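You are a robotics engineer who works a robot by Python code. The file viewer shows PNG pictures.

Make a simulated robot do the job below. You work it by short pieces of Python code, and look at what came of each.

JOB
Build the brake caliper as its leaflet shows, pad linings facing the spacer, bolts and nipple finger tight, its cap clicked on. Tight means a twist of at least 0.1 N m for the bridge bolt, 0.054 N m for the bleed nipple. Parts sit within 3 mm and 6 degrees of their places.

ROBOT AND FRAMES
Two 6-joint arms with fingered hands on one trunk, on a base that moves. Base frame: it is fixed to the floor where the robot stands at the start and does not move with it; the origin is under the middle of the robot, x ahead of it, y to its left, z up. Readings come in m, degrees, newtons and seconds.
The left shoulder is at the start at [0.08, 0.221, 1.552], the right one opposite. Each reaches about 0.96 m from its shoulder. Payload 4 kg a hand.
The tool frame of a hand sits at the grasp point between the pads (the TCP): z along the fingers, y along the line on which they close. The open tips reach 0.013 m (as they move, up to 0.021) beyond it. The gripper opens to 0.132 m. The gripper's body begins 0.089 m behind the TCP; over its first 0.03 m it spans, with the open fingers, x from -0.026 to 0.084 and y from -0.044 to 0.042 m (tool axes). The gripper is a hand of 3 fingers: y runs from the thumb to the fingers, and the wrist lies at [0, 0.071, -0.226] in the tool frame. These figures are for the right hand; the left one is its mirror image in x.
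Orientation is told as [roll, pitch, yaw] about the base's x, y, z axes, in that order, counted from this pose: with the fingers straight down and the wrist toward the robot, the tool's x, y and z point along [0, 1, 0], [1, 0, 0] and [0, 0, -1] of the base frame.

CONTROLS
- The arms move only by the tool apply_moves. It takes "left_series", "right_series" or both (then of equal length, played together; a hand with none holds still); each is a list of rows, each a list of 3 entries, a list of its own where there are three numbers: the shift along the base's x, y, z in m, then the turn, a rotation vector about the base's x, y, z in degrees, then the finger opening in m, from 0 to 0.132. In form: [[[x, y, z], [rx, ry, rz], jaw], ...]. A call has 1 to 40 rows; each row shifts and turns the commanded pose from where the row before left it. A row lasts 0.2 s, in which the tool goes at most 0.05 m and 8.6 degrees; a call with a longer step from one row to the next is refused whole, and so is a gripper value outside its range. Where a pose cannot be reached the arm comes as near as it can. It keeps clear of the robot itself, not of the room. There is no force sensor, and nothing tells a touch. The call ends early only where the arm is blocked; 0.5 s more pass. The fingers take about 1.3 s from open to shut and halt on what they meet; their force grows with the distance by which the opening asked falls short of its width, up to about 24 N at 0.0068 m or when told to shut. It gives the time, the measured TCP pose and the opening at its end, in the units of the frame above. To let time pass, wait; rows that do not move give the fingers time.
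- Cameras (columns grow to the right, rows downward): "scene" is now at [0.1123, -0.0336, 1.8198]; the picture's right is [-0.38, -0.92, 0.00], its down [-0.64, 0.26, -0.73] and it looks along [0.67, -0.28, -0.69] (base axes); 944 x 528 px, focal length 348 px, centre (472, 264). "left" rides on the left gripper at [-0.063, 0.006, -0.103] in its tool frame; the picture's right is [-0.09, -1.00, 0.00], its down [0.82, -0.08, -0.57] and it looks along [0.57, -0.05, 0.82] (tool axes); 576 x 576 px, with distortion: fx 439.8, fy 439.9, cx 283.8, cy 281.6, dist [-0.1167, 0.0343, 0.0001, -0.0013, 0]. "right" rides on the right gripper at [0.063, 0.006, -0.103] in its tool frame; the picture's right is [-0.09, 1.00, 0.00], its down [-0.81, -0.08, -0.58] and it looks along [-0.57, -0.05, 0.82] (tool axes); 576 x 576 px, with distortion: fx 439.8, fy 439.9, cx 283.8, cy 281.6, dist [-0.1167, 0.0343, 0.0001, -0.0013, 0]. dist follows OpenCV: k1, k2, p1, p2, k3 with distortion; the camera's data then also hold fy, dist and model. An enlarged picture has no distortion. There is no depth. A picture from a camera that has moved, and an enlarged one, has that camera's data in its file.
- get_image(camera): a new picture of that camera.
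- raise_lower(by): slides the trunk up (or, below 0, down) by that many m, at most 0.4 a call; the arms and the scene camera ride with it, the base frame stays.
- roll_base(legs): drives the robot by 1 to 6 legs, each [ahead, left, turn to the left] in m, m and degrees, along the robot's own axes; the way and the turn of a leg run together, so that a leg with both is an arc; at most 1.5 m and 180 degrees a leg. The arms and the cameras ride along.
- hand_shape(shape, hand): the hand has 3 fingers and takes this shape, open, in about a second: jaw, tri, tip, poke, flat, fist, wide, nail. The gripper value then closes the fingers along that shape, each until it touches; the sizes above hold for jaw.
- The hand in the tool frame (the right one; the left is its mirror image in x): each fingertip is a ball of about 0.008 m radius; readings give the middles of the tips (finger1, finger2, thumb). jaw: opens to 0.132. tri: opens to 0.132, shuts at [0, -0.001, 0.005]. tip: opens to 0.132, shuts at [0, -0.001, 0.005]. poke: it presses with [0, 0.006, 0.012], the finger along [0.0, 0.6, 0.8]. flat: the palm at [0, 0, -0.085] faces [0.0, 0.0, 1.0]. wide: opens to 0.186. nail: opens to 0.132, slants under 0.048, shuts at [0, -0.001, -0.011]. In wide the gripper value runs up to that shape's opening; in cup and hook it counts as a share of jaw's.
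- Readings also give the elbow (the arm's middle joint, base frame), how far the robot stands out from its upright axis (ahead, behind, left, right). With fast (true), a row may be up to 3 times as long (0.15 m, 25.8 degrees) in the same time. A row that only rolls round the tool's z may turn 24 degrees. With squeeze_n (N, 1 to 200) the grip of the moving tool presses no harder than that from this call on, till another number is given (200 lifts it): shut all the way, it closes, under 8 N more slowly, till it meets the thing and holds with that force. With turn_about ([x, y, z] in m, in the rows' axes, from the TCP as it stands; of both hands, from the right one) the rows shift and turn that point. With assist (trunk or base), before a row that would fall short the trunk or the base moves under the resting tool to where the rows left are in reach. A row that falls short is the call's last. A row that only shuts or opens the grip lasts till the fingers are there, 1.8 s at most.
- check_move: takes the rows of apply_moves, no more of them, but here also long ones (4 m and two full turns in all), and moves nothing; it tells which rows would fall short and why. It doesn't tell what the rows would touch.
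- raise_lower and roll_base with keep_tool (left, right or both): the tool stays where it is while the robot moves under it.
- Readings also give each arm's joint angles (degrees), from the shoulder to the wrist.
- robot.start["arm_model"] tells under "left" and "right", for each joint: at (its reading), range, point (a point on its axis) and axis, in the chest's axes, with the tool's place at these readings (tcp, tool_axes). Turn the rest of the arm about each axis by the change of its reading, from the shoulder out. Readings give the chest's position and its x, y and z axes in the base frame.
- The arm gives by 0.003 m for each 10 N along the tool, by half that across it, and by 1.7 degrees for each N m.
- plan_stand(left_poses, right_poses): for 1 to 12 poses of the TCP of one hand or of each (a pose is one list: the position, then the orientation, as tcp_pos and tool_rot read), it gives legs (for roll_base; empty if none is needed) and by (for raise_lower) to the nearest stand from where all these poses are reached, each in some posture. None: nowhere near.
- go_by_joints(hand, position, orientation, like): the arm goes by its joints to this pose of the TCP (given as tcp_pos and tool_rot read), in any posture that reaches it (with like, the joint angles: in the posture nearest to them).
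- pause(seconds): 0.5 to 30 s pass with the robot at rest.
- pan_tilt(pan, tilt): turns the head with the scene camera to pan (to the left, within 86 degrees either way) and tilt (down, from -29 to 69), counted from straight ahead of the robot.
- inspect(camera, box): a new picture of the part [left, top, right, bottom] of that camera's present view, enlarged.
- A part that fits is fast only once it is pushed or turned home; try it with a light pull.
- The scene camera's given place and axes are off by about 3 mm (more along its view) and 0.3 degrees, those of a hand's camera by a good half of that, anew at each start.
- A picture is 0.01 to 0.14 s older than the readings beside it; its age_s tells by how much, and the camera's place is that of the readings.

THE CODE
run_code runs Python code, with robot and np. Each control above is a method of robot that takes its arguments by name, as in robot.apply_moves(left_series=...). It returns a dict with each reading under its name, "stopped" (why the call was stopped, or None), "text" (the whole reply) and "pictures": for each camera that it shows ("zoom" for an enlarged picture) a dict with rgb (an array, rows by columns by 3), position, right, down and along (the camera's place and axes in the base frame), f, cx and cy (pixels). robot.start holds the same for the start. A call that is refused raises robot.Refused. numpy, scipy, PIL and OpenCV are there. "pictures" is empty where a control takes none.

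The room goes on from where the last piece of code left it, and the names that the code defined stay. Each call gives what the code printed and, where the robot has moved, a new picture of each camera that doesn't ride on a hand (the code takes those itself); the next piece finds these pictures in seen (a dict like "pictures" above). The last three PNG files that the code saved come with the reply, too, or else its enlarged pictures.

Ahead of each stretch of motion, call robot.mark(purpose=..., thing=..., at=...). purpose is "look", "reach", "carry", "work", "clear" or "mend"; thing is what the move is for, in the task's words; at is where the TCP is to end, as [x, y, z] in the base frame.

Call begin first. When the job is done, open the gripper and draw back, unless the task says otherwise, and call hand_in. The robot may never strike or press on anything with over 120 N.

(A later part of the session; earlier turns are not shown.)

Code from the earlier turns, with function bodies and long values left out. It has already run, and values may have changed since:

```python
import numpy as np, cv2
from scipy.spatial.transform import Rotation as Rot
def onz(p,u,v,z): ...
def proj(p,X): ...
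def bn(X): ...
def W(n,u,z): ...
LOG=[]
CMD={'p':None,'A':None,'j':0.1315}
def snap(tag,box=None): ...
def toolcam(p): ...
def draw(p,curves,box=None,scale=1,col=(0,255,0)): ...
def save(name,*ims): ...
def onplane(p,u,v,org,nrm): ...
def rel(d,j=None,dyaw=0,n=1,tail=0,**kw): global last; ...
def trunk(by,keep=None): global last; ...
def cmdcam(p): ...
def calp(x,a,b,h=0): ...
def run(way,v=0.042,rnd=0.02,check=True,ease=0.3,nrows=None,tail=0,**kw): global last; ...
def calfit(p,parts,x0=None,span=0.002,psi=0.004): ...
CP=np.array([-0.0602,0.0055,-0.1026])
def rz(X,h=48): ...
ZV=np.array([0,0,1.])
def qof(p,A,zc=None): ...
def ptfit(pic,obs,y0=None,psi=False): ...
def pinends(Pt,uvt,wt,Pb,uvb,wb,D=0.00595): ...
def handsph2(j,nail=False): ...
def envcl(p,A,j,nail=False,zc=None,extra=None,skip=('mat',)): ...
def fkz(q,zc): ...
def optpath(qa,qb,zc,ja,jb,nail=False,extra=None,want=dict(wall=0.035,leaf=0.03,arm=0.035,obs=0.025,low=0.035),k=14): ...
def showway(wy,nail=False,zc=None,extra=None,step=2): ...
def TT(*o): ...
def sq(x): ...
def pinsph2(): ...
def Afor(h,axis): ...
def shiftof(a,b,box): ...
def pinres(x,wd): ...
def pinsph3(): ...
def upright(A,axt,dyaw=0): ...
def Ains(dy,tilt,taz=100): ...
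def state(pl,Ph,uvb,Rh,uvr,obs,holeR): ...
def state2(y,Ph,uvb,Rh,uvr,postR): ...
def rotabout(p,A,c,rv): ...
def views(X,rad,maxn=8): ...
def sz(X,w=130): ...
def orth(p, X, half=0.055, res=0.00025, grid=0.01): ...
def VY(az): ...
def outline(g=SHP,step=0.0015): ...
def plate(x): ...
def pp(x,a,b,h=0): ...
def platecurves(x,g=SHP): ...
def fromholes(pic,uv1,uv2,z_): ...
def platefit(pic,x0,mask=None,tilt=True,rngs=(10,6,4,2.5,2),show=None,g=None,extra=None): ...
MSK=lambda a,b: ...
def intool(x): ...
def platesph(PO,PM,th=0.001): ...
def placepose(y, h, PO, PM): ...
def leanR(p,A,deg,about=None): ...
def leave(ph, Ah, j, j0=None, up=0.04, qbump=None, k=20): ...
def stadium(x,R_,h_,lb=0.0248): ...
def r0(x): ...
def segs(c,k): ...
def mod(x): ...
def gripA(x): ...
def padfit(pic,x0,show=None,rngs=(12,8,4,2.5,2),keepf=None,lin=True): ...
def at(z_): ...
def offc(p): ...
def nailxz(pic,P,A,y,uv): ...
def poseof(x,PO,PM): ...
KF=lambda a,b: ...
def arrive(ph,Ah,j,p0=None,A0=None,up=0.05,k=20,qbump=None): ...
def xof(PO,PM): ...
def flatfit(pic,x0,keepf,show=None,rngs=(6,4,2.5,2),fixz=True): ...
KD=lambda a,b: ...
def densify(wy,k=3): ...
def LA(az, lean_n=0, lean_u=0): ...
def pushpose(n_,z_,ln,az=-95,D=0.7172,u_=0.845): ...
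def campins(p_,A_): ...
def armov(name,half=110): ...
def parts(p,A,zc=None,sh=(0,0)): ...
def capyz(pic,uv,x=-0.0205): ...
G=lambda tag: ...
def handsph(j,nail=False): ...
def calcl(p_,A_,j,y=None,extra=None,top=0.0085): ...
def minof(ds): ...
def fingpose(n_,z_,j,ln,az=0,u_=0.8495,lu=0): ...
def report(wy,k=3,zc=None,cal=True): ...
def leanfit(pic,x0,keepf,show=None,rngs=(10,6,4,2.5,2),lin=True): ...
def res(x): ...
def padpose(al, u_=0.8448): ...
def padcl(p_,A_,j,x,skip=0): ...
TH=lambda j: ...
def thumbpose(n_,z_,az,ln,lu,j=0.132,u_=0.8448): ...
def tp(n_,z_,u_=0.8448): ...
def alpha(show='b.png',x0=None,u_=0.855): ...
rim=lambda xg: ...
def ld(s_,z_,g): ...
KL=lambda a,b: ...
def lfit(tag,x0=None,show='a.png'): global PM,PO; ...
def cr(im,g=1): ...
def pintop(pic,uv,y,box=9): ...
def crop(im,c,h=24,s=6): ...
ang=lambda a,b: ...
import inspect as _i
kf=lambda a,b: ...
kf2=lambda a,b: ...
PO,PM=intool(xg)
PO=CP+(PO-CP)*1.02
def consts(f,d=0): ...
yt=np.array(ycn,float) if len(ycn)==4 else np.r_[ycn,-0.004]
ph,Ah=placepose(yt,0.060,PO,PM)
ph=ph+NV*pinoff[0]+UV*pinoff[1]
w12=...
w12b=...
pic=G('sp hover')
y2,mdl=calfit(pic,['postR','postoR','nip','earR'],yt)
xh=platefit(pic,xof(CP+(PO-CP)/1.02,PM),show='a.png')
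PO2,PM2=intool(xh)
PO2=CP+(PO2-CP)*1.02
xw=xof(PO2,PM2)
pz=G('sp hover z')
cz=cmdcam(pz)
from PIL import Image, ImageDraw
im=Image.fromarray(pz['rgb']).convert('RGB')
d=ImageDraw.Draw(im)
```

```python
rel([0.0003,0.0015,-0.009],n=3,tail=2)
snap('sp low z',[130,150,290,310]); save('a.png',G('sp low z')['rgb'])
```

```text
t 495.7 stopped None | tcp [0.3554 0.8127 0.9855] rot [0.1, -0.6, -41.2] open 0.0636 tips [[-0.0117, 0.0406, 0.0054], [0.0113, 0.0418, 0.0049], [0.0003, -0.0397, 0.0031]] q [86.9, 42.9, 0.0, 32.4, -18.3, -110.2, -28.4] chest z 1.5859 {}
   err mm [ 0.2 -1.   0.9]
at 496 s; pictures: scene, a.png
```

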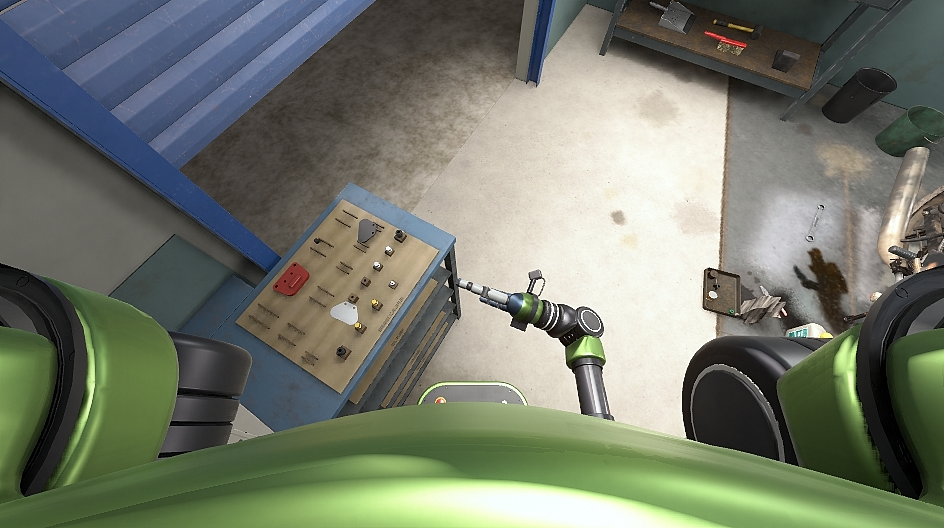

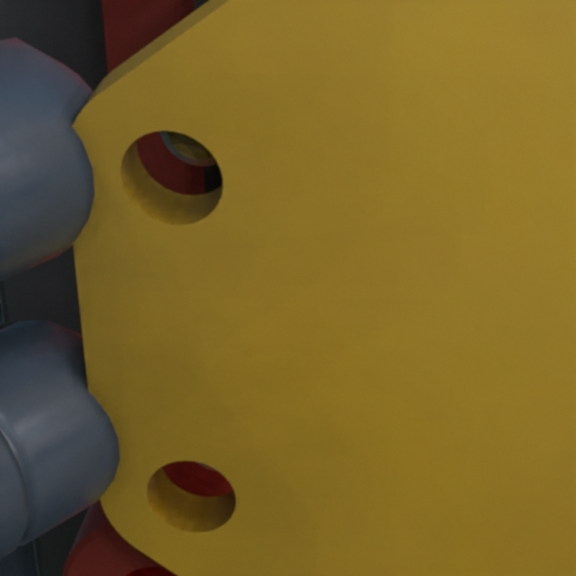

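```python
pz=G('sp low z'); tz=toolcam(pz)
im=Image.fromarray(pz['rgb']).convert('RGB')
c1=im.crop((110,110,240,240)).resize((780,780),Image.BICUBIC); c2=im.crop((130,430,260,560)).resize((780,780),Image.BICUBIC)
a=np.concatenate([np.array(c1),np.array(c2)],1).astype(float); a=np.clip(255*(a/255)**0.6*1.2,0,255).astype(np.uint8)
Image.fromarray(a).save('a.png')
print(PO2,PM2)
```

```text
[ 0.0017 -0.0009  0.0004] [[ 0.0153  0.9998 -0.0155]
 [ 0.9999 -0.0154 -0.0056]
 [-0.0058 -0.0154 -0.9999]]
at 496 s; pictures: a.png
```

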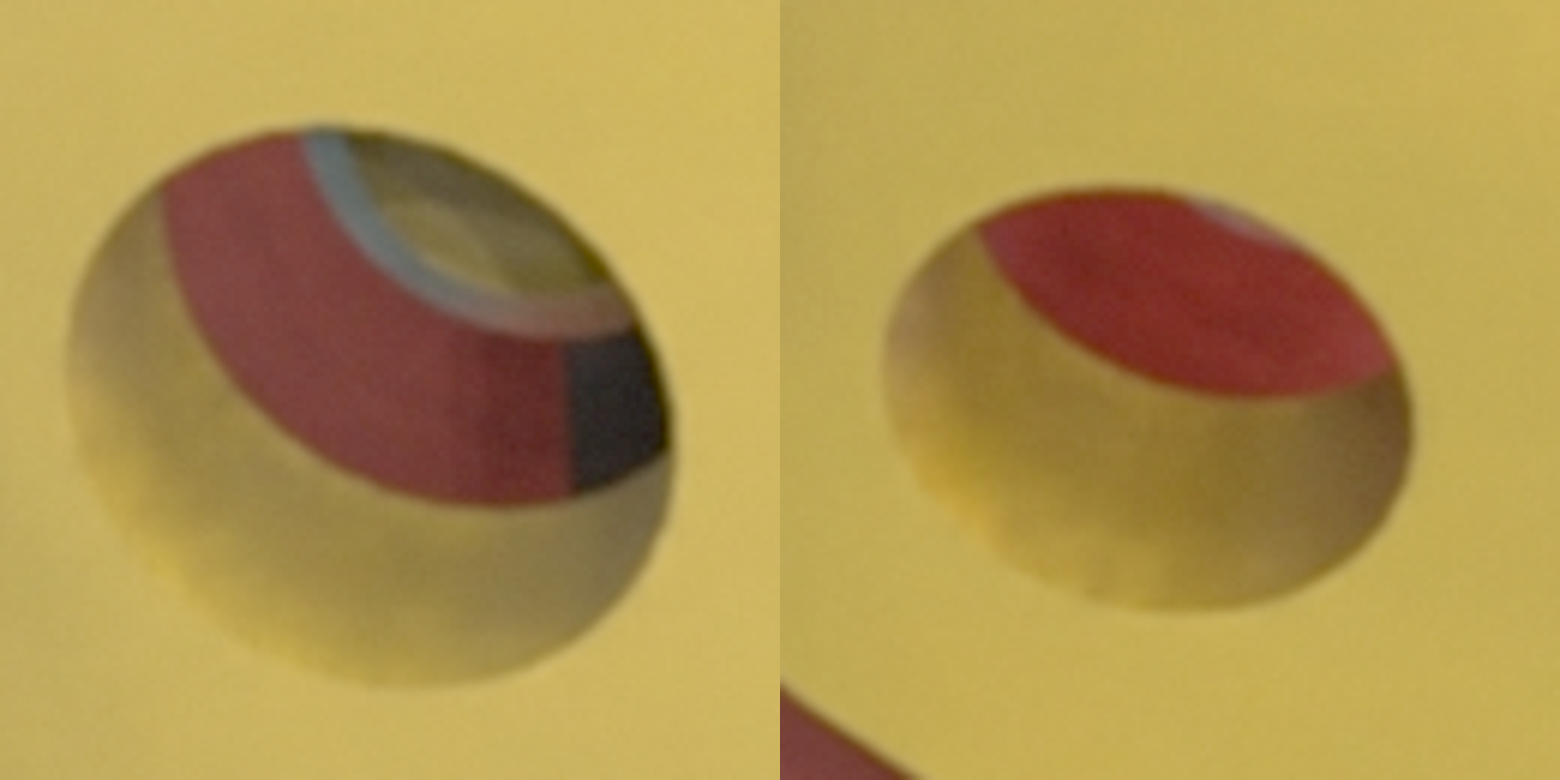

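```python
from scipy.optimize import least_squares
def ray_tool(tz,uv):
    X=onplane(tz,uv[0],uv[1],np.array([0,0,0.0]),np.array([0,0,1.0]))
    return X
def cfit2(tz,uvs,z,R,c0):
    P=np.array([onplane(tz,u,v,np.array([0,0,z]),np.array([0,0,1.0]))[:2] for u,v in uvs])
    r=least_squares(lambda c:np.linalg.norm(P-c,axis=1)-R,c0)
    return r.x,np.abs(r.fun).max()
A1=lambda L:[(110+x/6-0.42,110+y/6-0.42) for x,y in L]; A2=lambda L:[(130+(x-780)/6-0.42,430+y/6-0.42) for x,y in L]
rim1=A1([(160,190),(195,340),(280,440),(400,498),(500,512),(600,488),(665,455)]); pin1=A1([(300,135),(325,210),(370,268),(440,315),(530,340),(635,325)])
rim2=A2([(978,228),(1030,310),(1130,378),(1240,400),(1330,393),(1390,370)]); pin2=A2([(1188,200),(1235,232),(1290,248)])
zb=0.0053
h1,e1=cfit2(tz,rim1,zb,0.0035,[-0.012,0.028]); h2,e2=cfit2(tz,rim2,zb,0.0035,[0.015,0.028])
print(h1,e1,h2,e2,np.linalg.norm(h1-h2))
for gap in (0.001,0.002,0.003,0.004):
    p1,f1=cfit2(tz,pin1,zb+gap+0.0005,0.003,h1); p2,f2=cfit2(tz,pin2,zb+gap+0.0005,0.003,h2-[0.001,0])
    print(gap,np.round((p1-h1)*1000,2),np.round((p2-h2)*1000,2),round(f1*1000,2),round(np.linalg.norm(p1-p2),4))
```

```text
[-0.0114  0.0285] 8.399861245583697e-05 [0.0169 0.0282] 5.220885398120713e-05 0.028251577918261876
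0.001 [-1.23 -0.78] [-1.15 -1.2 ] 0.08 0.0283
0.002 [-0.77 -0.56] [-0.43 -0.99] 0.07 0.0286
0.003 [-0.31 -0.34] [ 0.29 -0.78] 0.07 0.0289
0.004 [ 0.16 -0.12] [ 1.01 -0.58] 0.06 0.0291
at 496 s; pictures: none, as the robot has not moved
```

```python
rel([-0.0005,0.0,-0.002],n=1,tail=2)
snap('sp low z2',[130,150,290,310])
def holes_view(tag,b1=(110,110,240,240),b2=(130,430,260,560),name='a.png'):
    im=Image.fromarray(G(tag)['rgb']).convert('RGB')
    c1=im.crop(b1).resize((780,780),Image.BICUBIC); c2=im.crop(b2).resize((780,780),Image.BICUBIC)
    a=np.concatenate([np.array(c1),np.array(c2)],1).astype(float); a=np.clip(255*(a/255)**0.6*1.2,0,255).astype(np.uint8)
    Image.fromarray(a).save(name)
holes_view('sp low z2')
```

```text
t 496.4 stopped None | tcp [0.3552 0.8131 0.9822] rot [0.2, -0.6, -41.2] open 0.0636 tips [[-0.0117, 0.0406, 0.0054], [0.0113, 0.0418, 0.0049], [0.0003, -0.0397, 0.0031]] q [86.9, 43.2, 0.0, 31.5, -18.2, -109.6, -28.2] chest z 1.586 {}
   err mm [ 0.6 -0.6 -0.4]
at 496 s; pictures: scene, a.png
```

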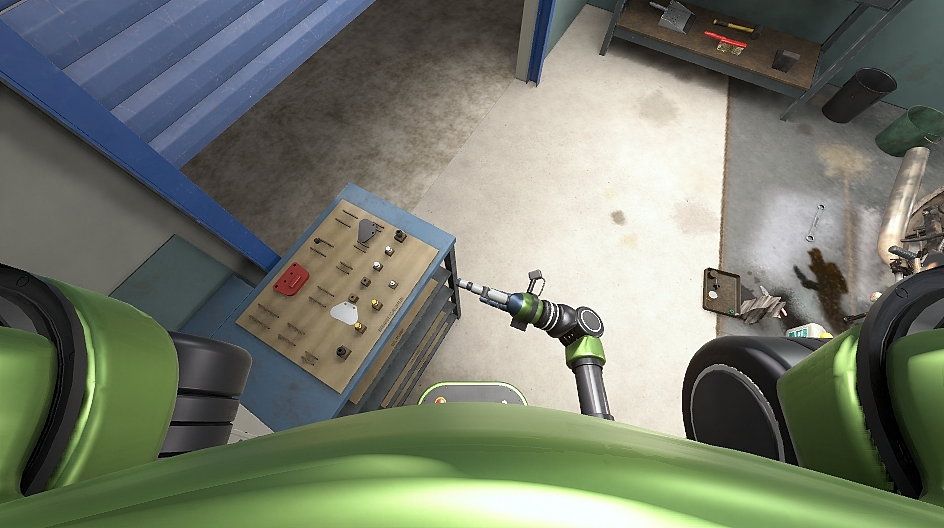

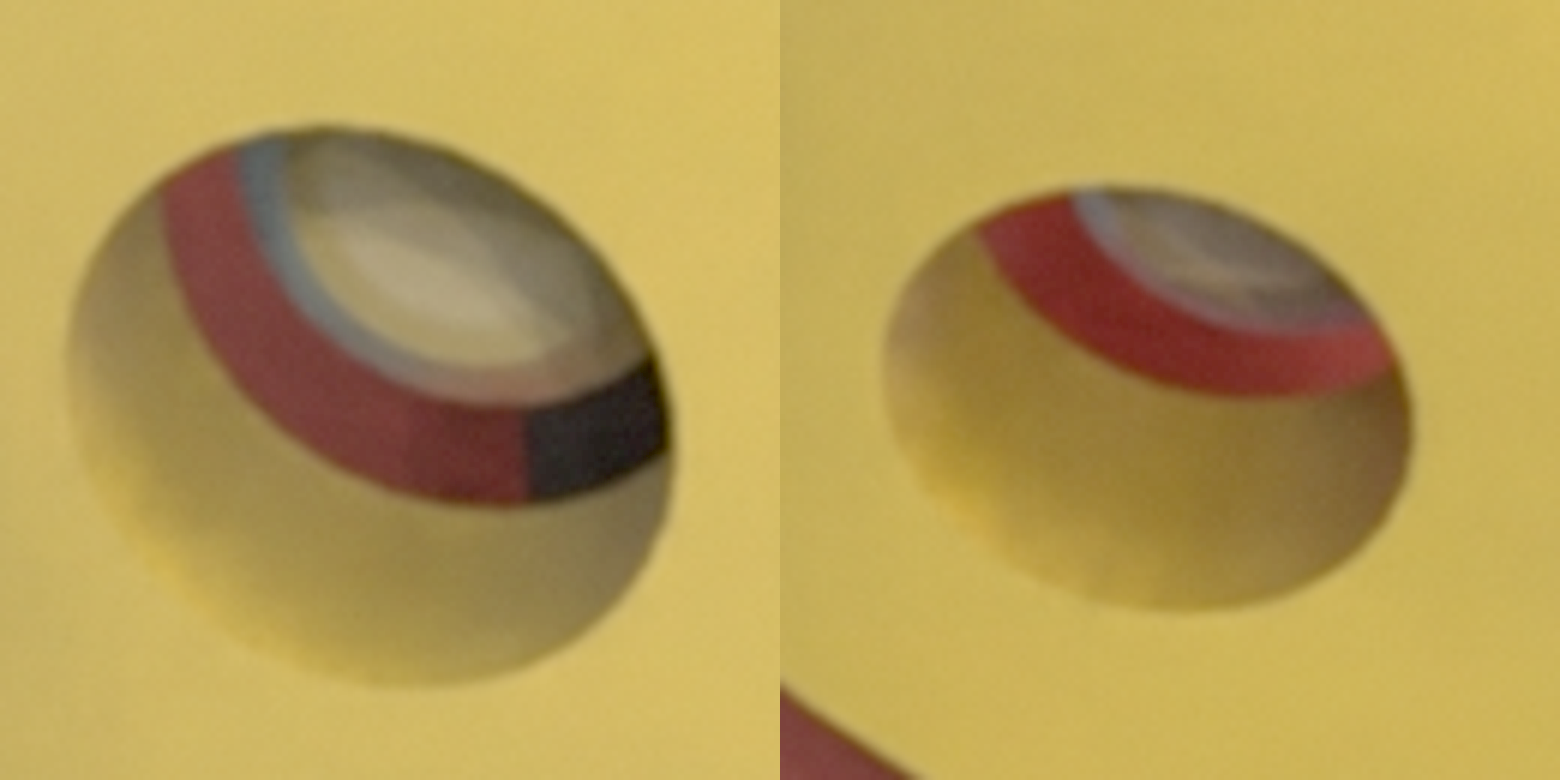

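```python
rel([0,0,-0.007],n=4,tail=2)
snap('sp thr z',[130,150,290,310]); save('a.png',G('sp thr z')['rgb'])
```

```text
t 497.7 stopped None | tcp [0.3549 0.8122 0.9757] rot [0.1, -0.6, -41.2] open 0.0636 tips [[-0.0117, 0.0406, 0.0054], [0.0113, 0.0418, 0.0049], [0.0003, -0.0397, 0.0031]] q [86.9, 44.5, 0.0, 27.8, -18.0, -107.3, -27.4] chest z 1.586 {}
   err mm [ 0.3 -1.5  0.1]
at 498 s; pictures: scene, a.png
```

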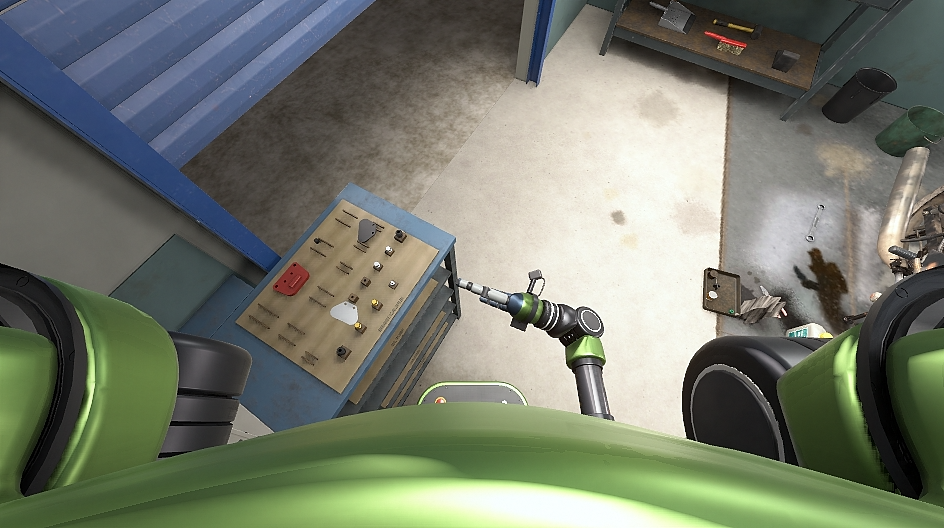

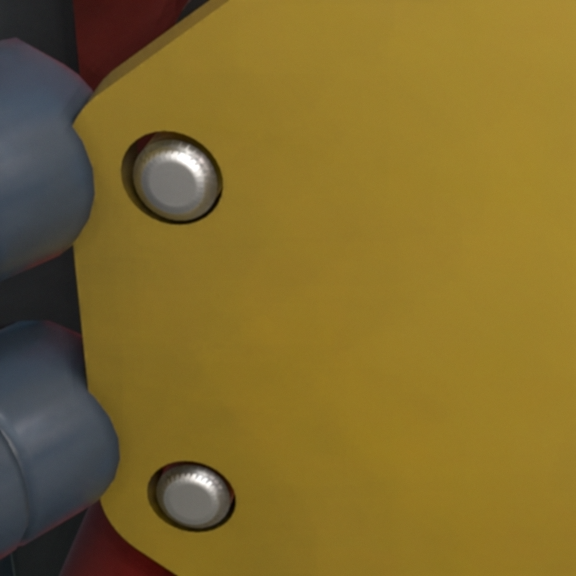

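```python
rel([-0.0013,0.0034,0.0],n=2,tail=0)
trunk(-0.0185,'right')
snap('sp seat'); save('a.png',G('sp seat')['rgb'])
```

```text
t 498.5 stopped None | tcp [0.3546 0.8162 0.9752] rot [0.1, -0.6, -41.2] open 0.0636 tips [[-0.0117, 0.0406, 0.0054], [0.0113, 0.0418, 0.0049], [0.0003, -0.0397, 0.0031]] q [87.2, 45.0, 0.0, 26.7, -18.1, -106.7, -27.5] chest z 1.586 {}
   err mm [ 1.3 -0.9 -0.4]
t 499.5 stopped None | tcp [0.3535 0.8172 0.9561] rot [0.1, -0.6, -41.2] open 0.0636 tips [[-0.0117, 0.0406, 0.0054], [0.0113, 0.0418, 0.0049], [0.0003, -0.0397, 0.0031]] q [87.2, 45.4, 0.0, 25.6, -18.1, -106.1, -27.3] chest z 1.568 {}
   err mm [ 0.2  0.1 -1. ] [-0.819, 0.021]
at 499 s; pictures: scene, a.png
```

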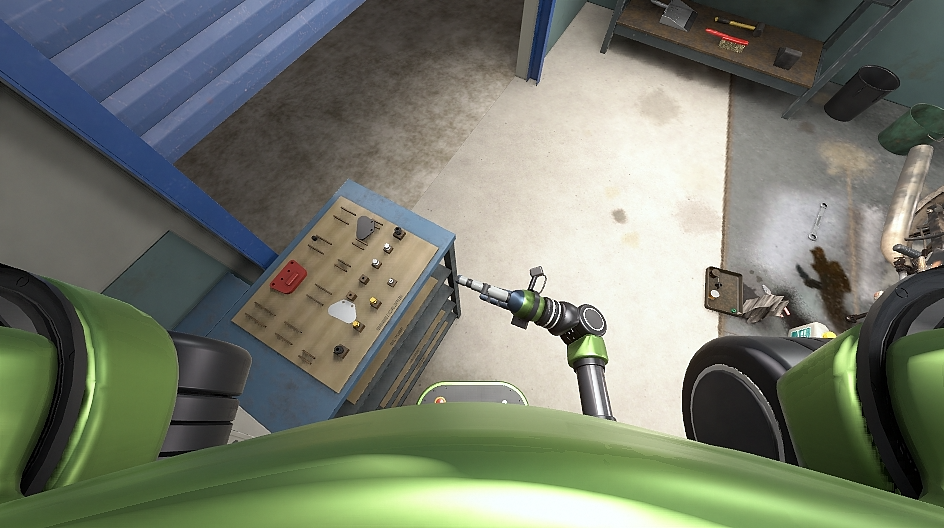

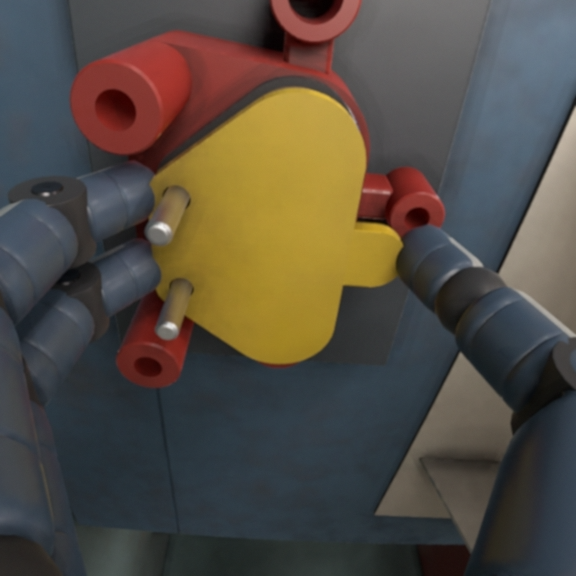

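```python
robot.mark(purpose='clear',thing='spacer',at=[float(v) for v in CMD['p']+np.array([0,0,0.04])])
rel([0,0,0],j=0.080,n=1,tail=2)
snap('sp released'); save('a.png',G('sp released')['rgb'])
pic=G('sp released')
y3,_=calfit(pic,['postR','postoR','postL'],yt); print(np.round(y3,4))
x=platefit(pic,np.r_[y3[0],y3[1],y3[2]+0.023,0,0,0],show='b.png'); print(np.round(x,4), np.round(x[:3]-y3[:3],4))
```

```text
t 501.0 stopped None | tcp [0.3535 0.8172 0.9562] rot [0.1, -0.6, -41.2] open 0.0797 tips [[-0.0127, 0.0481, 0.0066], [0.0115, 0.0478, 0.0049], [-0.0007, -0.0487, 0.0044]] q [87.2, 45.4, 0.0, 25.6, -18.1, -106.0, -27.3] chest z 1.568 {}
   err mm [ 0.2  0.1 -0.9]
  fit med px 0.27, inliers 103/135
[ 0.3526  0.8189  0.9339 -0.0032]
  fit med px 0.22, inliers 163/221
[ 0.3525  0.818   0.9563 -0.197   0.2719 -0.4786] [-0.0001 -0.0009  0.0224]
at 501 s; pictures: scene, a.png, b.png
```

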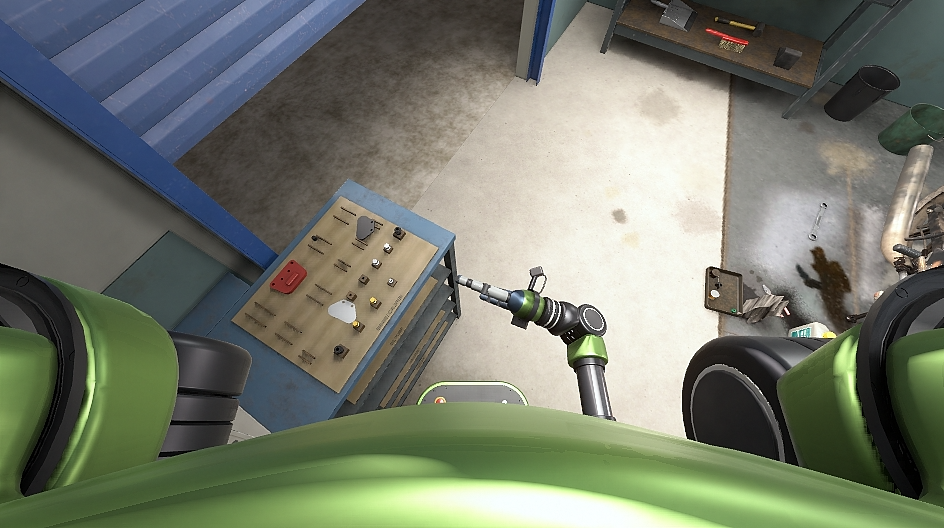

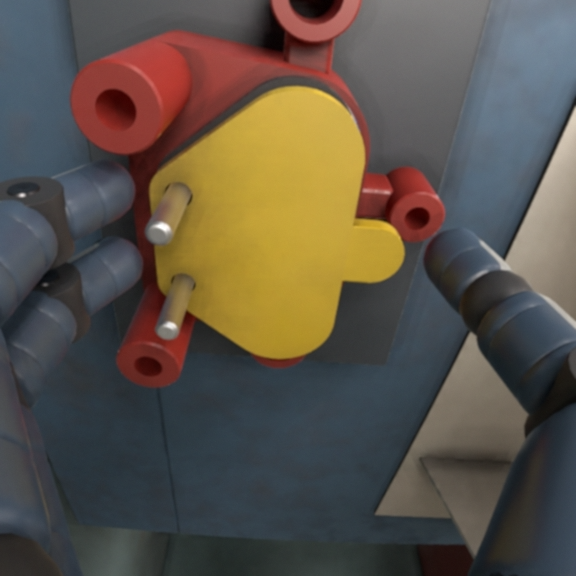

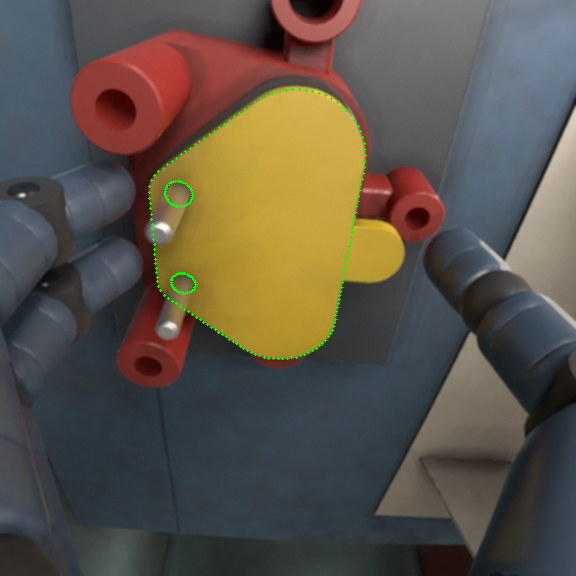

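```python
for uv in [(158,233),(167,330)]: print(pintop(pic,uv,y3))
a=sz(W(0.245,0.128,0.90),w=70); b=rz(W(0.245,0.128,0.90),h=60)
print(type(a),type(b))
save('a.png',a['rgb']); save('b.png',b['rgb'])
P2s,P2r=a,b
```

```text
[ 0.0285 -0.0154  0.044 ]
[0.0285 0.0122 0.044 ]
<class 'dict'> <class 'dict'>
at 501 s; pictures: a.png, b.png
```

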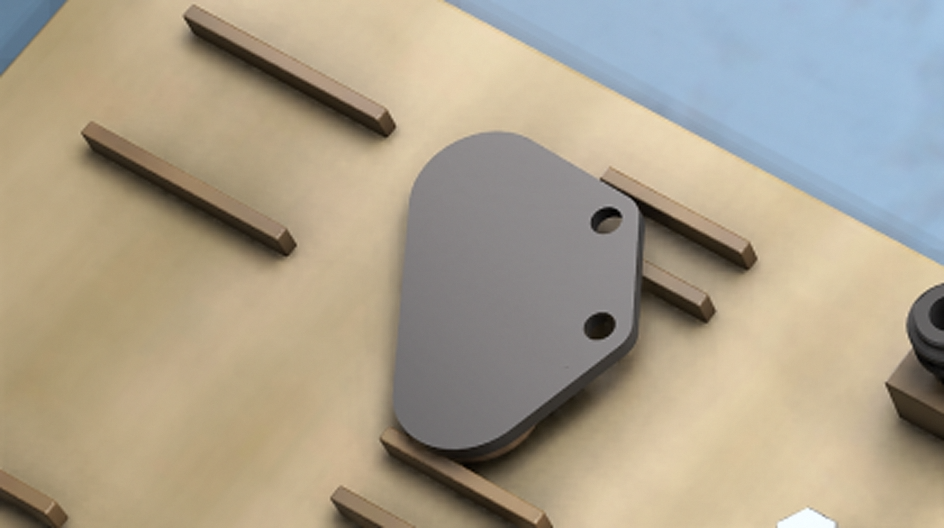

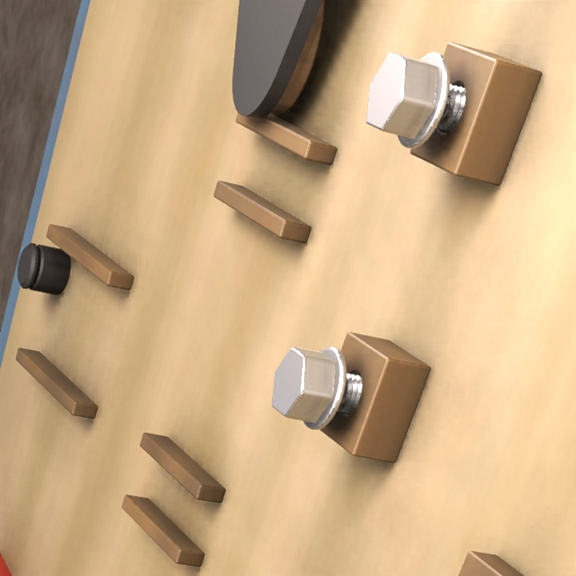

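```python
x=platefit(P2s,np.array([0.248,0.128,0.903,-146,0,0]),show='a.png',rngs=(20,12,8,4,2.5,2)); print(np.round(x,4))
xp2=x
for nm,(a_,b_) in dict(h1=(0.0289,0.0139),h2=(0.0289,-0.0139),l1=(0,0.0417),l2=(0,-0.0417),front=(-0.0169,0),back=(0.0364,0)).items():
    print(nm,np.round(bn(pp(x,a_,b_)),4))
for nm,uv in dict(r1a=(605,173),r1b=(748,247),r2a=(645,268),r2b=(706,300),r3a=(386,434),r3b=(538,517),r4a=(337,492),r5a=(188,11),r5b=(386,114),r6a=(87,128),r6b=(284,234)).items():
    print(nm,np.round(bn(onz(P2s,*uv,0.8984)),4))
o=robot.get_image(camera='right')['pictures']['right']; save('b.png',o['rgb'])
```

```text
fit med px 0.83, inliers 72/221
[   0.2096    0.1496    0.9561 -139.0747   -8.4307  -11.3897]
h1 [0.1973 0.1202 0.9598]
h2 [0.1796 0.1413 0.9638]
l1 [0.2362 0.1181 0.95  ]
l2 [0.1831 0.1812 0.9622]
front [0.222  0.1607 0.9528]
back [0.183  0.1258 0.9633]
r1a [0.2364 0.0928 0.8984]
r1b [0.1973 0.0924 0.8984]
r2a [0.214  0.1082 0.8984]
r2b [0.1974 0.1081 0.8984]
r3a [0.2382 0.1704 0.8984]
r3b [0.197  0.1703 0.8984]
r4a [0.2386 0.1872 0.8984]
r5a [0.3447 0.1057 0.8984]
r5b [0.2886 0.105  0.8984]
r6a [0.3448 0.1417 0.8984]
r6b [0.289  0.1414 0.8984]
at 501 s; pictures: a.png, b.png
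```

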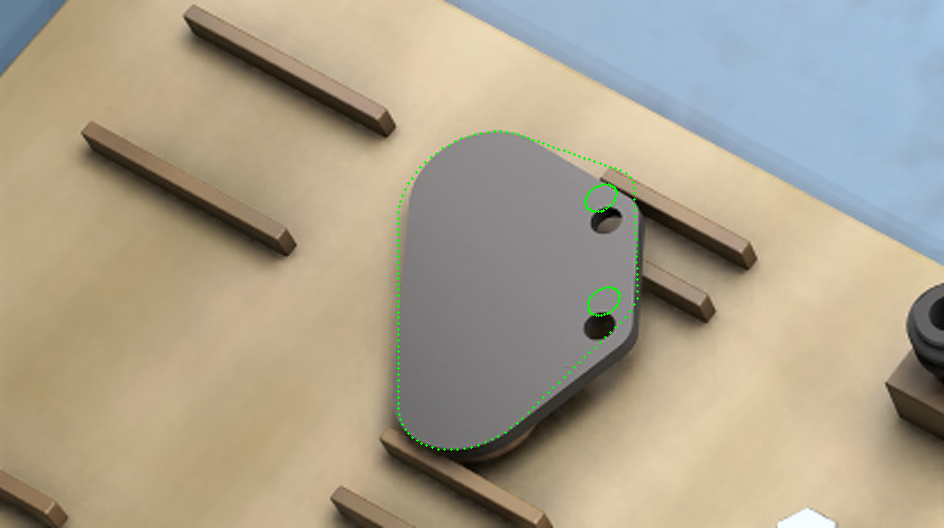

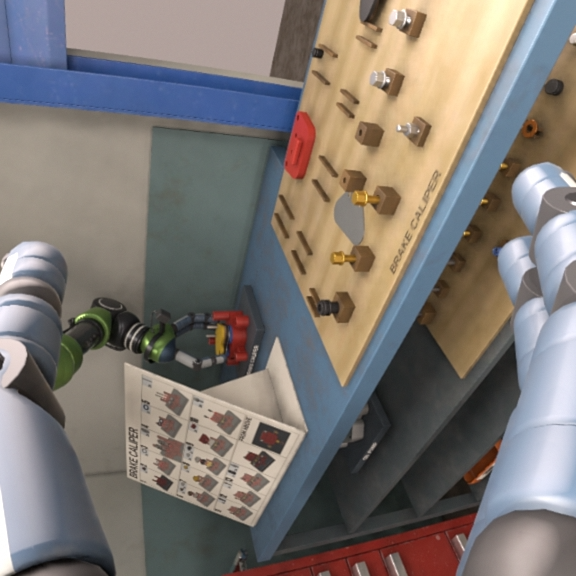

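```python
ol=outline()
ol=np.array(ol[0]) if isinstance(ol,tuple) else np.array(ol)
print(ol.shape)
def pfit_pts(p,holes,edge,x0,zw=300,z0=None):
    z0=x0[2] if z0 is None else z0
    def f(x):
        r=[]
        for s,uv in holes:
            r+=list(proj(p,pp(x,0.0289,s*0.0139))-np.array(uv))
        C=np.array([proj(p,pp(x,a,b)) for a,b in ol[:,:2]])
        for uv in edge:
            d=np.linalg.norm(C-np.array(uv),axis=1); i=d.argmin(); t=C[(i+1)%len(C)]-C[i-1]; t/=np.linalg.norm(t)
            r.append(np.cross(t,np.array(uv)-C[i]))
        r.append((x[2]-z0)*zw)
        return np.array(r)
    s=least_squares(f,x0,x_scale=[1e-3,1e-3,1e-3,1,1,1]); return s.x,np.abs(s.fun).max()
x,e=pfit_pts(P2s,[(1,(605,220)),(-1,(599,326))],[(495,131),(450,143),(415,185),(404,260),(396,360),(397,420),(425,445),(470,449),(540,405),(600,362),(634,320),(638,230),(590,173)],np.array([0.248,0.128,0.903,-146,0,0]),zw=1000)
print(np.round(x,4),e); xp2=x
for nm,(a_,b_) in dict(h1=(0.0289,0.0139),h2=(0.0289,-0.0139),l1=(0,0.0417),l2=(0,-0.0417),front=(-0.0169,0),back=(0.0364,0)).items():
    print(nm,np.round(bn(pp(x,a_,b_)),4))
save('a.png',draw(P2s,platecurves(x)))
```

```text
(149, 2)
[   0.2409    0.1325    0.9029 -145.7971   -2.6491   -5.5912] 1.6687140039317785
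h1 [0.225  0.1048 0.9051]
h2 [0.2094 0.1278 0.9063]
l1 [0.2643 0.098  0.901 ]
l2 [0.2176 0.167  0.9048]
front [0.2548 0.142  0.9012]
back [0.211  0.1121 0.9064]
at 501 s; pictures: a.png
```

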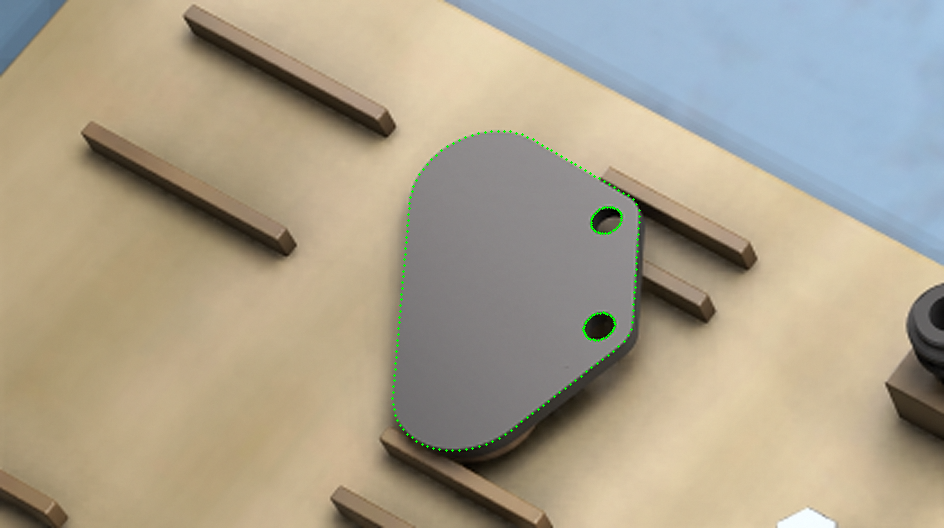

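```python
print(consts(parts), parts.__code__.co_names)
for P_ in [(0.24,0.128,0.904),(0.317,0.123,0.91)]:
    for az in (-180,-160,-146,-120,-90,-56,-35,-18):
        try:
            r=parts(W(*P_),LA(az),zc=1.585); q=qof(W(*P_),LA(az)) if False else None
            print(P_,az,{k:(round(float(v),3) if np.ndim(v)==0 else np.round(v,1).tolist()) for k,v in r.items()} if isinstance(r,dict) else r)
        except Exception as e: print(P_,az,e)
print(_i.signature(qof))
```

```text
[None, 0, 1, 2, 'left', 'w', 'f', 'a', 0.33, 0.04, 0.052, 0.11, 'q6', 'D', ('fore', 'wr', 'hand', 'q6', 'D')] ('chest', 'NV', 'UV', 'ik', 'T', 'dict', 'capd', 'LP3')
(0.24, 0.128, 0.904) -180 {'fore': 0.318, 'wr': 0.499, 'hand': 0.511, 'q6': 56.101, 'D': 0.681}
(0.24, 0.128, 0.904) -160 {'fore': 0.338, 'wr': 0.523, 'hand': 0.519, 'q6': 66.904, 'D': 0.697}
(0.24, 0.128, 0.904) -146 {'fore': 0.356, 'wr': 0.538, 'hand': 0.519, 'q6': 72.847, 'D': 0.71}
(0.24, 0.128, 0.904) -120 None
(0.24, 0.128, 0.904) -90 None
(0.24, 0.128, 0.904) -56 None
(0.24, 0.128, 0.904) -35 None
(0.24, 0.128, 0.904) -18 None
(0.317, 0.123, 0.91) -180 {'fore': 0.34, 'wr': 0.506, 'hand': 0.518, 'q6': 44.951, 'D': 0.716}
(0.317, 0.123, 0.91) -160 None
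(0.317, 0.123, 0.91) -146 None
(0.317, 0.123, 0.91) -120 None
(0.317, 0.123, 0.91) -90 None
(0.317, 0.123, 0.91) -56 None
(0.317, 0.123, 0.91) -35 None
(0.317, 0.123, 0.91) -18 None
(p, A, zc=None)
at 501 s; pictures: none, as the robot has not moved
```

```python
for P_ in [(0.24,0.128,0.904),(0.317,0.123,0.91),(0.2225,0.36,0.91),(0.325,0.4855,0.91),(0.22,0.4855,0.91)]:
    for az in (-146,-120,-90,-56):
        s=''
        for zc in (1.585,1.55,1.52,1.49,1.46,1.43):
            r=parts(W(*P_),LA(az),zc=zc)
            s+=' | '+('   --   ' if r is None else '%3.0f %.3f'%(r['q6'],r['D']))
        print(P_,az,s)
```

```text
(0.24, 0.128, 0.904) -146  |  73 0.710 |  80 0.689 |  85 0.671 |  90 0.654 |  94 0.638 |  98 0.623
(0.24, 0.128, 0.904) -120  |    --    |  89 0.713 |  97 0.696 | 102 0.680 | 107 0.664 | 111 0.650
(0.24, 0.128, 0.904) -90  |    --    |    --    | 101 0.719 | 111 0.703 | 117 0.689 | 123 0.675
(0.24, 0.128, 0.904) -56  |    --    |    --    |    --    | 113 0.716 | 122 0.702 | 129 0.688
(0.317, 0.123, 0.91) -146  |    --    |    --    |  75 0.708 |  81 0.692 |  86 0.678 |  90 0.664
(0.317, 0.123, 0.91) -120  |    --    |    --    |    --    |  88 0.720 |  96 0.705 | 102 0.692
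(0.317, 0.123, 0.91) -90  |    --    |    --    |    --    |    --    |    --    | 107 0.719
(0.317, 0.123, 0.91) -56  |    --    |    --    |    --    |    --    |    --    |    --   
(0.2225, 0.36, 0.91) -146  |  74 0.575 |  79 0.548 |  83 0.526 |  87 0.505 |  91 0.484 |  95 0.465
(0.2225, 0.36, 0.91) -120  |  91 0.596 |  95 0.570 |  99 0.548 | 103 0.528 | 107 0.508 | 110 0.489
(0.2225, 0.36, 0.91) -90  | 106 0.618 | 111 0.593 | 116 0.573 | 120 0.553 | 124 0.534 | 127 0.517
(0.2225, 0.36, 0.91) -56  | 118 0.636 | 124 0.612 | 129 0.592 | 133 0.573 | 138 0.555 | 142 0.538
(0.325, 0.4855, 0.91) -146  |  59 0.599 |  64 0.573 |  68 0.552 |  73 0.531 |  77 0.512 |  81 0.493
(0.325, 0.4855, 0.91) -120  |  75 0.618 |  80 0.593 |  84 0.572 |  88 0.552 |  92 0.534 |  96 0.516
(0.325, 0.4855, 0.91) -90  |  93 0.643 |  98 0.619 | 102 0.600 | 106 0.581 | 110 0.563 | 113 0.546
(0.325, 0.4855, 0.91) -56  | 107 0.669 | 113 0.646 | 118 0.627 | 123 0.609 | 127 0.592 | 131 0.576
(0.22, 0.4855, 0.91) -146  |  62 0.538 |  67 0.509 |  71 0.485 |  75 0.461 |  80 0.439 |  84 0.417
(0.22, 0.4855, 0.91) -120  |  80 0.554 |  85 0.526 |  88 0.503 |  92 0.480 |  96 0.459 | 100 0.438
(0.22, 0.4855, 0.91) -90  |  99 0.576 | 103 0.549 | 107 0.527 | 111 0.506 | 115 0.485 | 119 0.466
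(0.22, 0.4855, 0.91) -56  | 114 0.598 | 120 0.572 | 124 0.550 | 128 0.530 | 133 0.510 | 137 0.492
at 501 s; pictures: none, as the robot has not moved
```

```python
print(type(LOG), len(LOG))
tags=[(i,(e.get('tag') if isinstance(e,dict) else e[0])) for i,e in enumerate(LOG)] if isinstance(LOG,list) else list(enumerate(LOG.keys()))
print(tags[-95:])
```

```text
<class 'list'> 304
[(209, 'shim2g'), (210, 'shim2l'), (211, 'shim2d2'), (212, 'shim2g'), (213, 'shim2g'), (214, 'shim2up'), (215, 'shim2d3'), (216, 'shim2g'), (217, 'shim2l'), (218, 'shimhov'), (219, 'shimhovz'), (220, 'cal_top'), (221, 'pl'), (222, 'shimhovz'), (223, 'shimthr'), (224, 'shimdown'), (225, 'shimdone'), (226, 'pad1h'), (227, 'pad1hz'), (228, 'pad1d'), (229, 'pad1g'), (230, 'pad1l'), (231, 'pad1hz2'), (232, 'pad1d'), (233, 'pad1 pre'), (234, 'pad1 closed'), (235, 'pad1 closed z'), (236, 'pad1 closed z2'), (237, 'pad1 lifted'), (238, 'pad1 after slip'), (239, 'pad1 rail z'), (240, 'x'), (241, 'pad1 hover'), (242, 'pad1 closed3'), (243, 'pad1 lifted3'), (244, 'pad1 after slip3'), (245, 'pad1 hover4'), (246, 'pad1 closed4'), (247, 'pad1 lifted4'), (248, 'pad1 hold'), (249, 'pad1 hold2'), (250, 'pad1 on rails'), (251, 'pad1 closed5'), (252, 'pad1 lifted5'), (253, 'pad1 hov'), (254, 'pad1 hovz'), (255, 'pad1 dropz'), (256, 'pad1 long hov'), (257, 'pad1 long low'), (258, 'pad1 long pushed'), (259, 'pad1 fell'), (260, 'pad1 fell z'), (261, 'poke'), (262, 'poke'), (263, 'poke2'), (264, 'tab hov'), (265, 'tab hovz'), (266, 'tab low'), (267, 'tab push'), (268, 'tab push full'), (269, 'thumb front'), (270, 'thumb pushed'), (271, 'thumb pushed'), (272, 'thumb pushed2'), (273, 'thumb pushed3'), (274, 'tab hov2'), (275, 'tab pinched'), (276, 'upright over rails'), (277, 'tipping'), (278, 'tipped'), (279, 'flat again'),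 (280, 'long hov2'), (281, 'long low2'), (282, 'long closed'), (283, 'long lifted'), (284, 'long turned'), (285, 'long mid'), (286, 'long hov cal'), (287, 'cal z'), (288, 'holes z'), (289, 'holes z2'), (290, 'holes z3'), (291, 'pad1 down'), (292, 'pad1 released'), (293, 'spacer hover'), (294, 'spacer down'), (295, 'spacer grip'), (296, 'sp mid'), (297, 'sp hover'), (298, 'sp hover z'), (299, 'sp low z'), (300, 'sp low z2'), (301, 'sp thr z'), (302, 'sp seat'), (303, 'sp released')]
at 501 s; pictures: none, as the robot has not moved
```

```python
def tile(tags,name,n=3):
    ims=[np.array(Image.fromarray(G(t)['rgb']).convert('RGB').resize((520,520))) for t in tags]
    while len(ims)%n: ims.append(np.zeros_like(ims[0]))
    Image.fromarray(np.concatenate([np.concatenate(ims[i:i+n],1) for i in range(0,len(ims),n)],0)).save(name)
tile(['pad1 closed4','pad1 lifted4','pad1 hold2','pad1 closed5','pad1 lifted5','pad1 hov'],'a.png')
tile(['pad1 closed','pad1 closed z','pad1 lifted','long closed','long lifted','long hov cal'],'b.png')
```

```text
at 501 s; pictures: a.png, b.png
```

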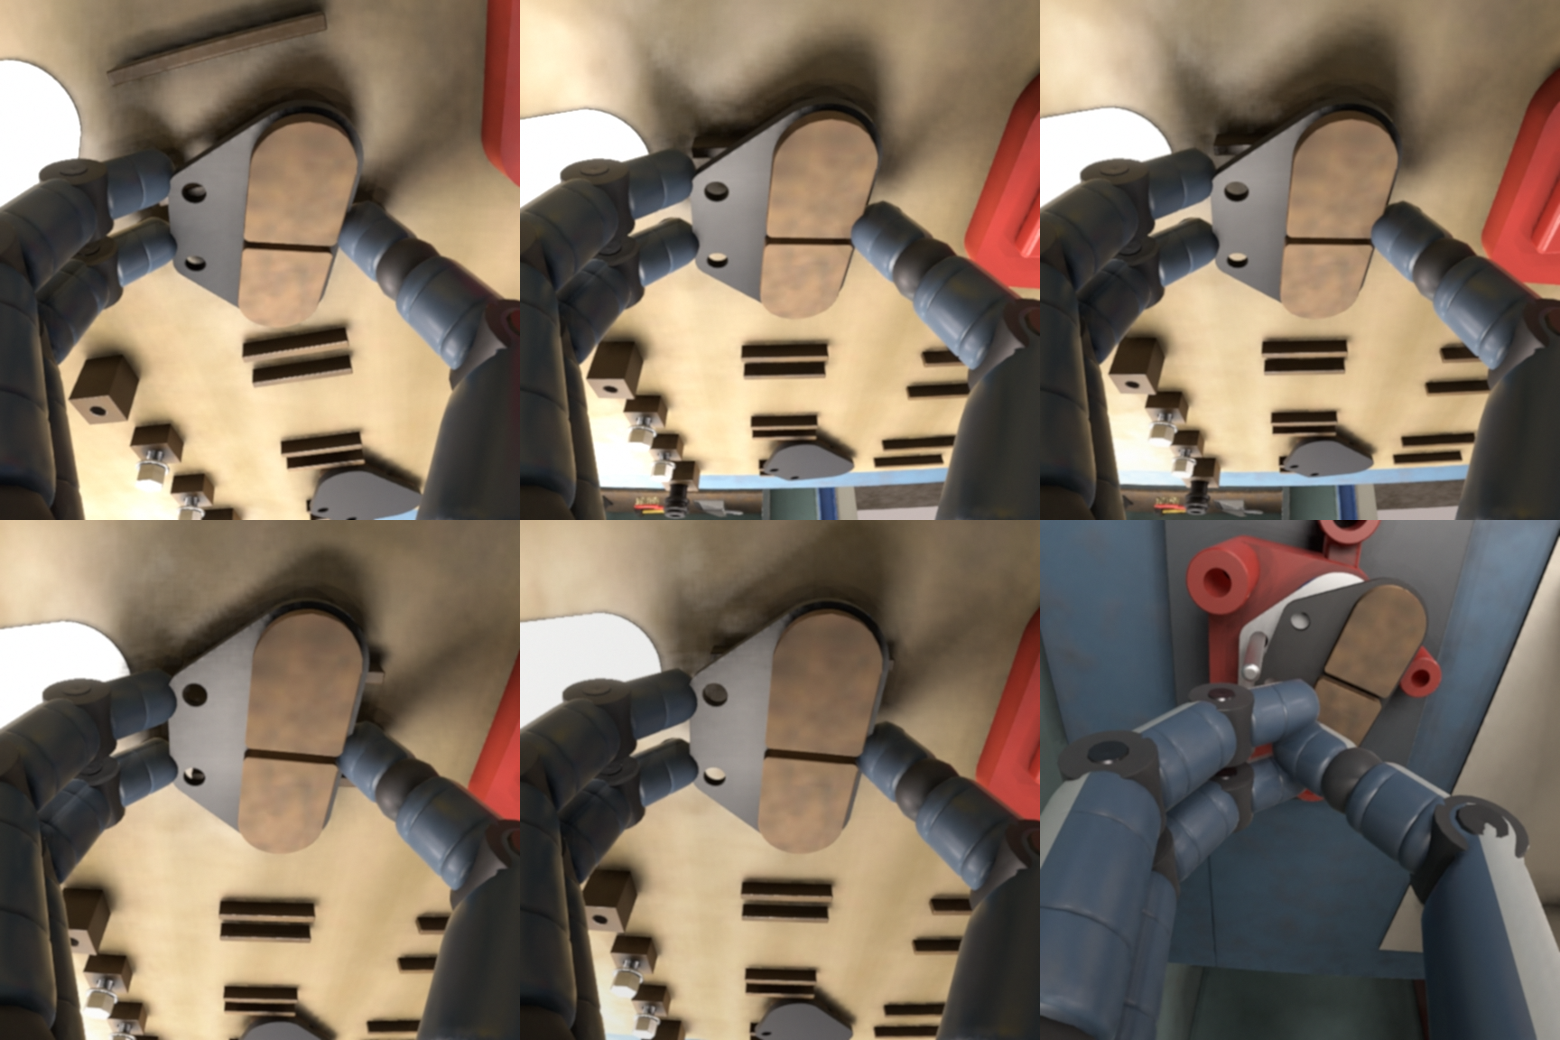

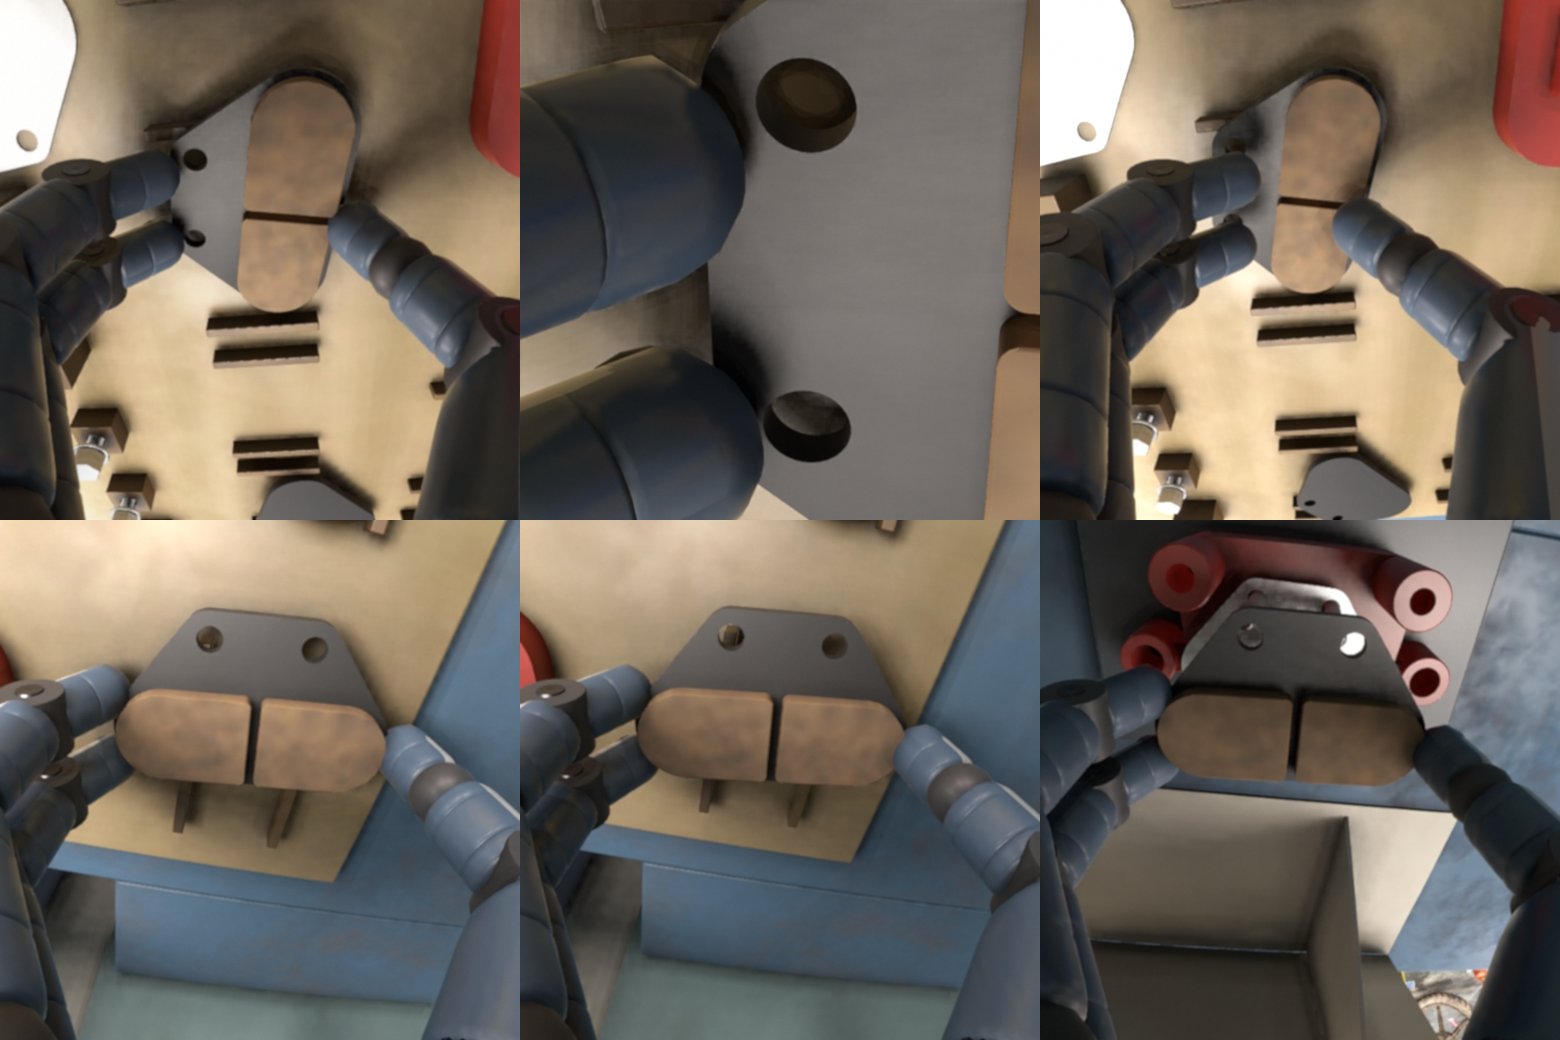

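```python
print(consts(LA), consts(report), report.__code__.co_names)
def tiltA(az,t_fing):
    # fingers' side raised by t_fing degrees
    A=LA(az); return Rot.from_rotvec(np.radians(-t_fing)*A[:,0]).as_matrix()@A
A=tiltA(-146,5.0); print(A[:,1]@ZV)
for zc in (1.585,1.568):
    for z in (0.935,0.905):
        print(zc,z,parts(W(0.234,0.129,z),A,zc=zc))
```

```text
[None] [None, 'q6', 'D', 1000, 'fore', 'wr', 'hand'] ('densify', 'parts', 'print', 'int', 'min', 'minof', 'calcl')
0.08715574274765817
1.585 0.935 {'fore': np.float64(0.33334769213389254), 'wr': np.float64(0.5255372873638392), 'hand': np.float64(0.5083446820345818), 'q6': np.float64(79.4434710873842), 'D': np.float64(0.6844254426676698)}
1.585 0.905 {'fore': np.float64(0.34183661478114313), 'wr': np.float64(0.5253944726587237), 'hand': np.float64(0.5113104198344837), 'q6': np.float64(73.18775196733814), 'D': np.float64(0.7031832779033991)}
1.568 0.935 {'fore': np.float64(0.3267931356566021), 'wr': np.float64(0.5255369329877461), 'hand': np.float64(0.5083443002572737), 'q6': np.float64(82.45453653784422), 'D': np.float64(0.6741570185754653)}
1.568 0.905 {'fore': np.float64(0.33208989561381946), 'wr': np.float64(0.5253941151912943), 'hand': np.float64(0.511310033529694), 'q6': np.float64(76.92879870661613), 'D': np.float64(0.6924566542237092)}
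at 501 s; pictures: none, as the robot has not moved
```

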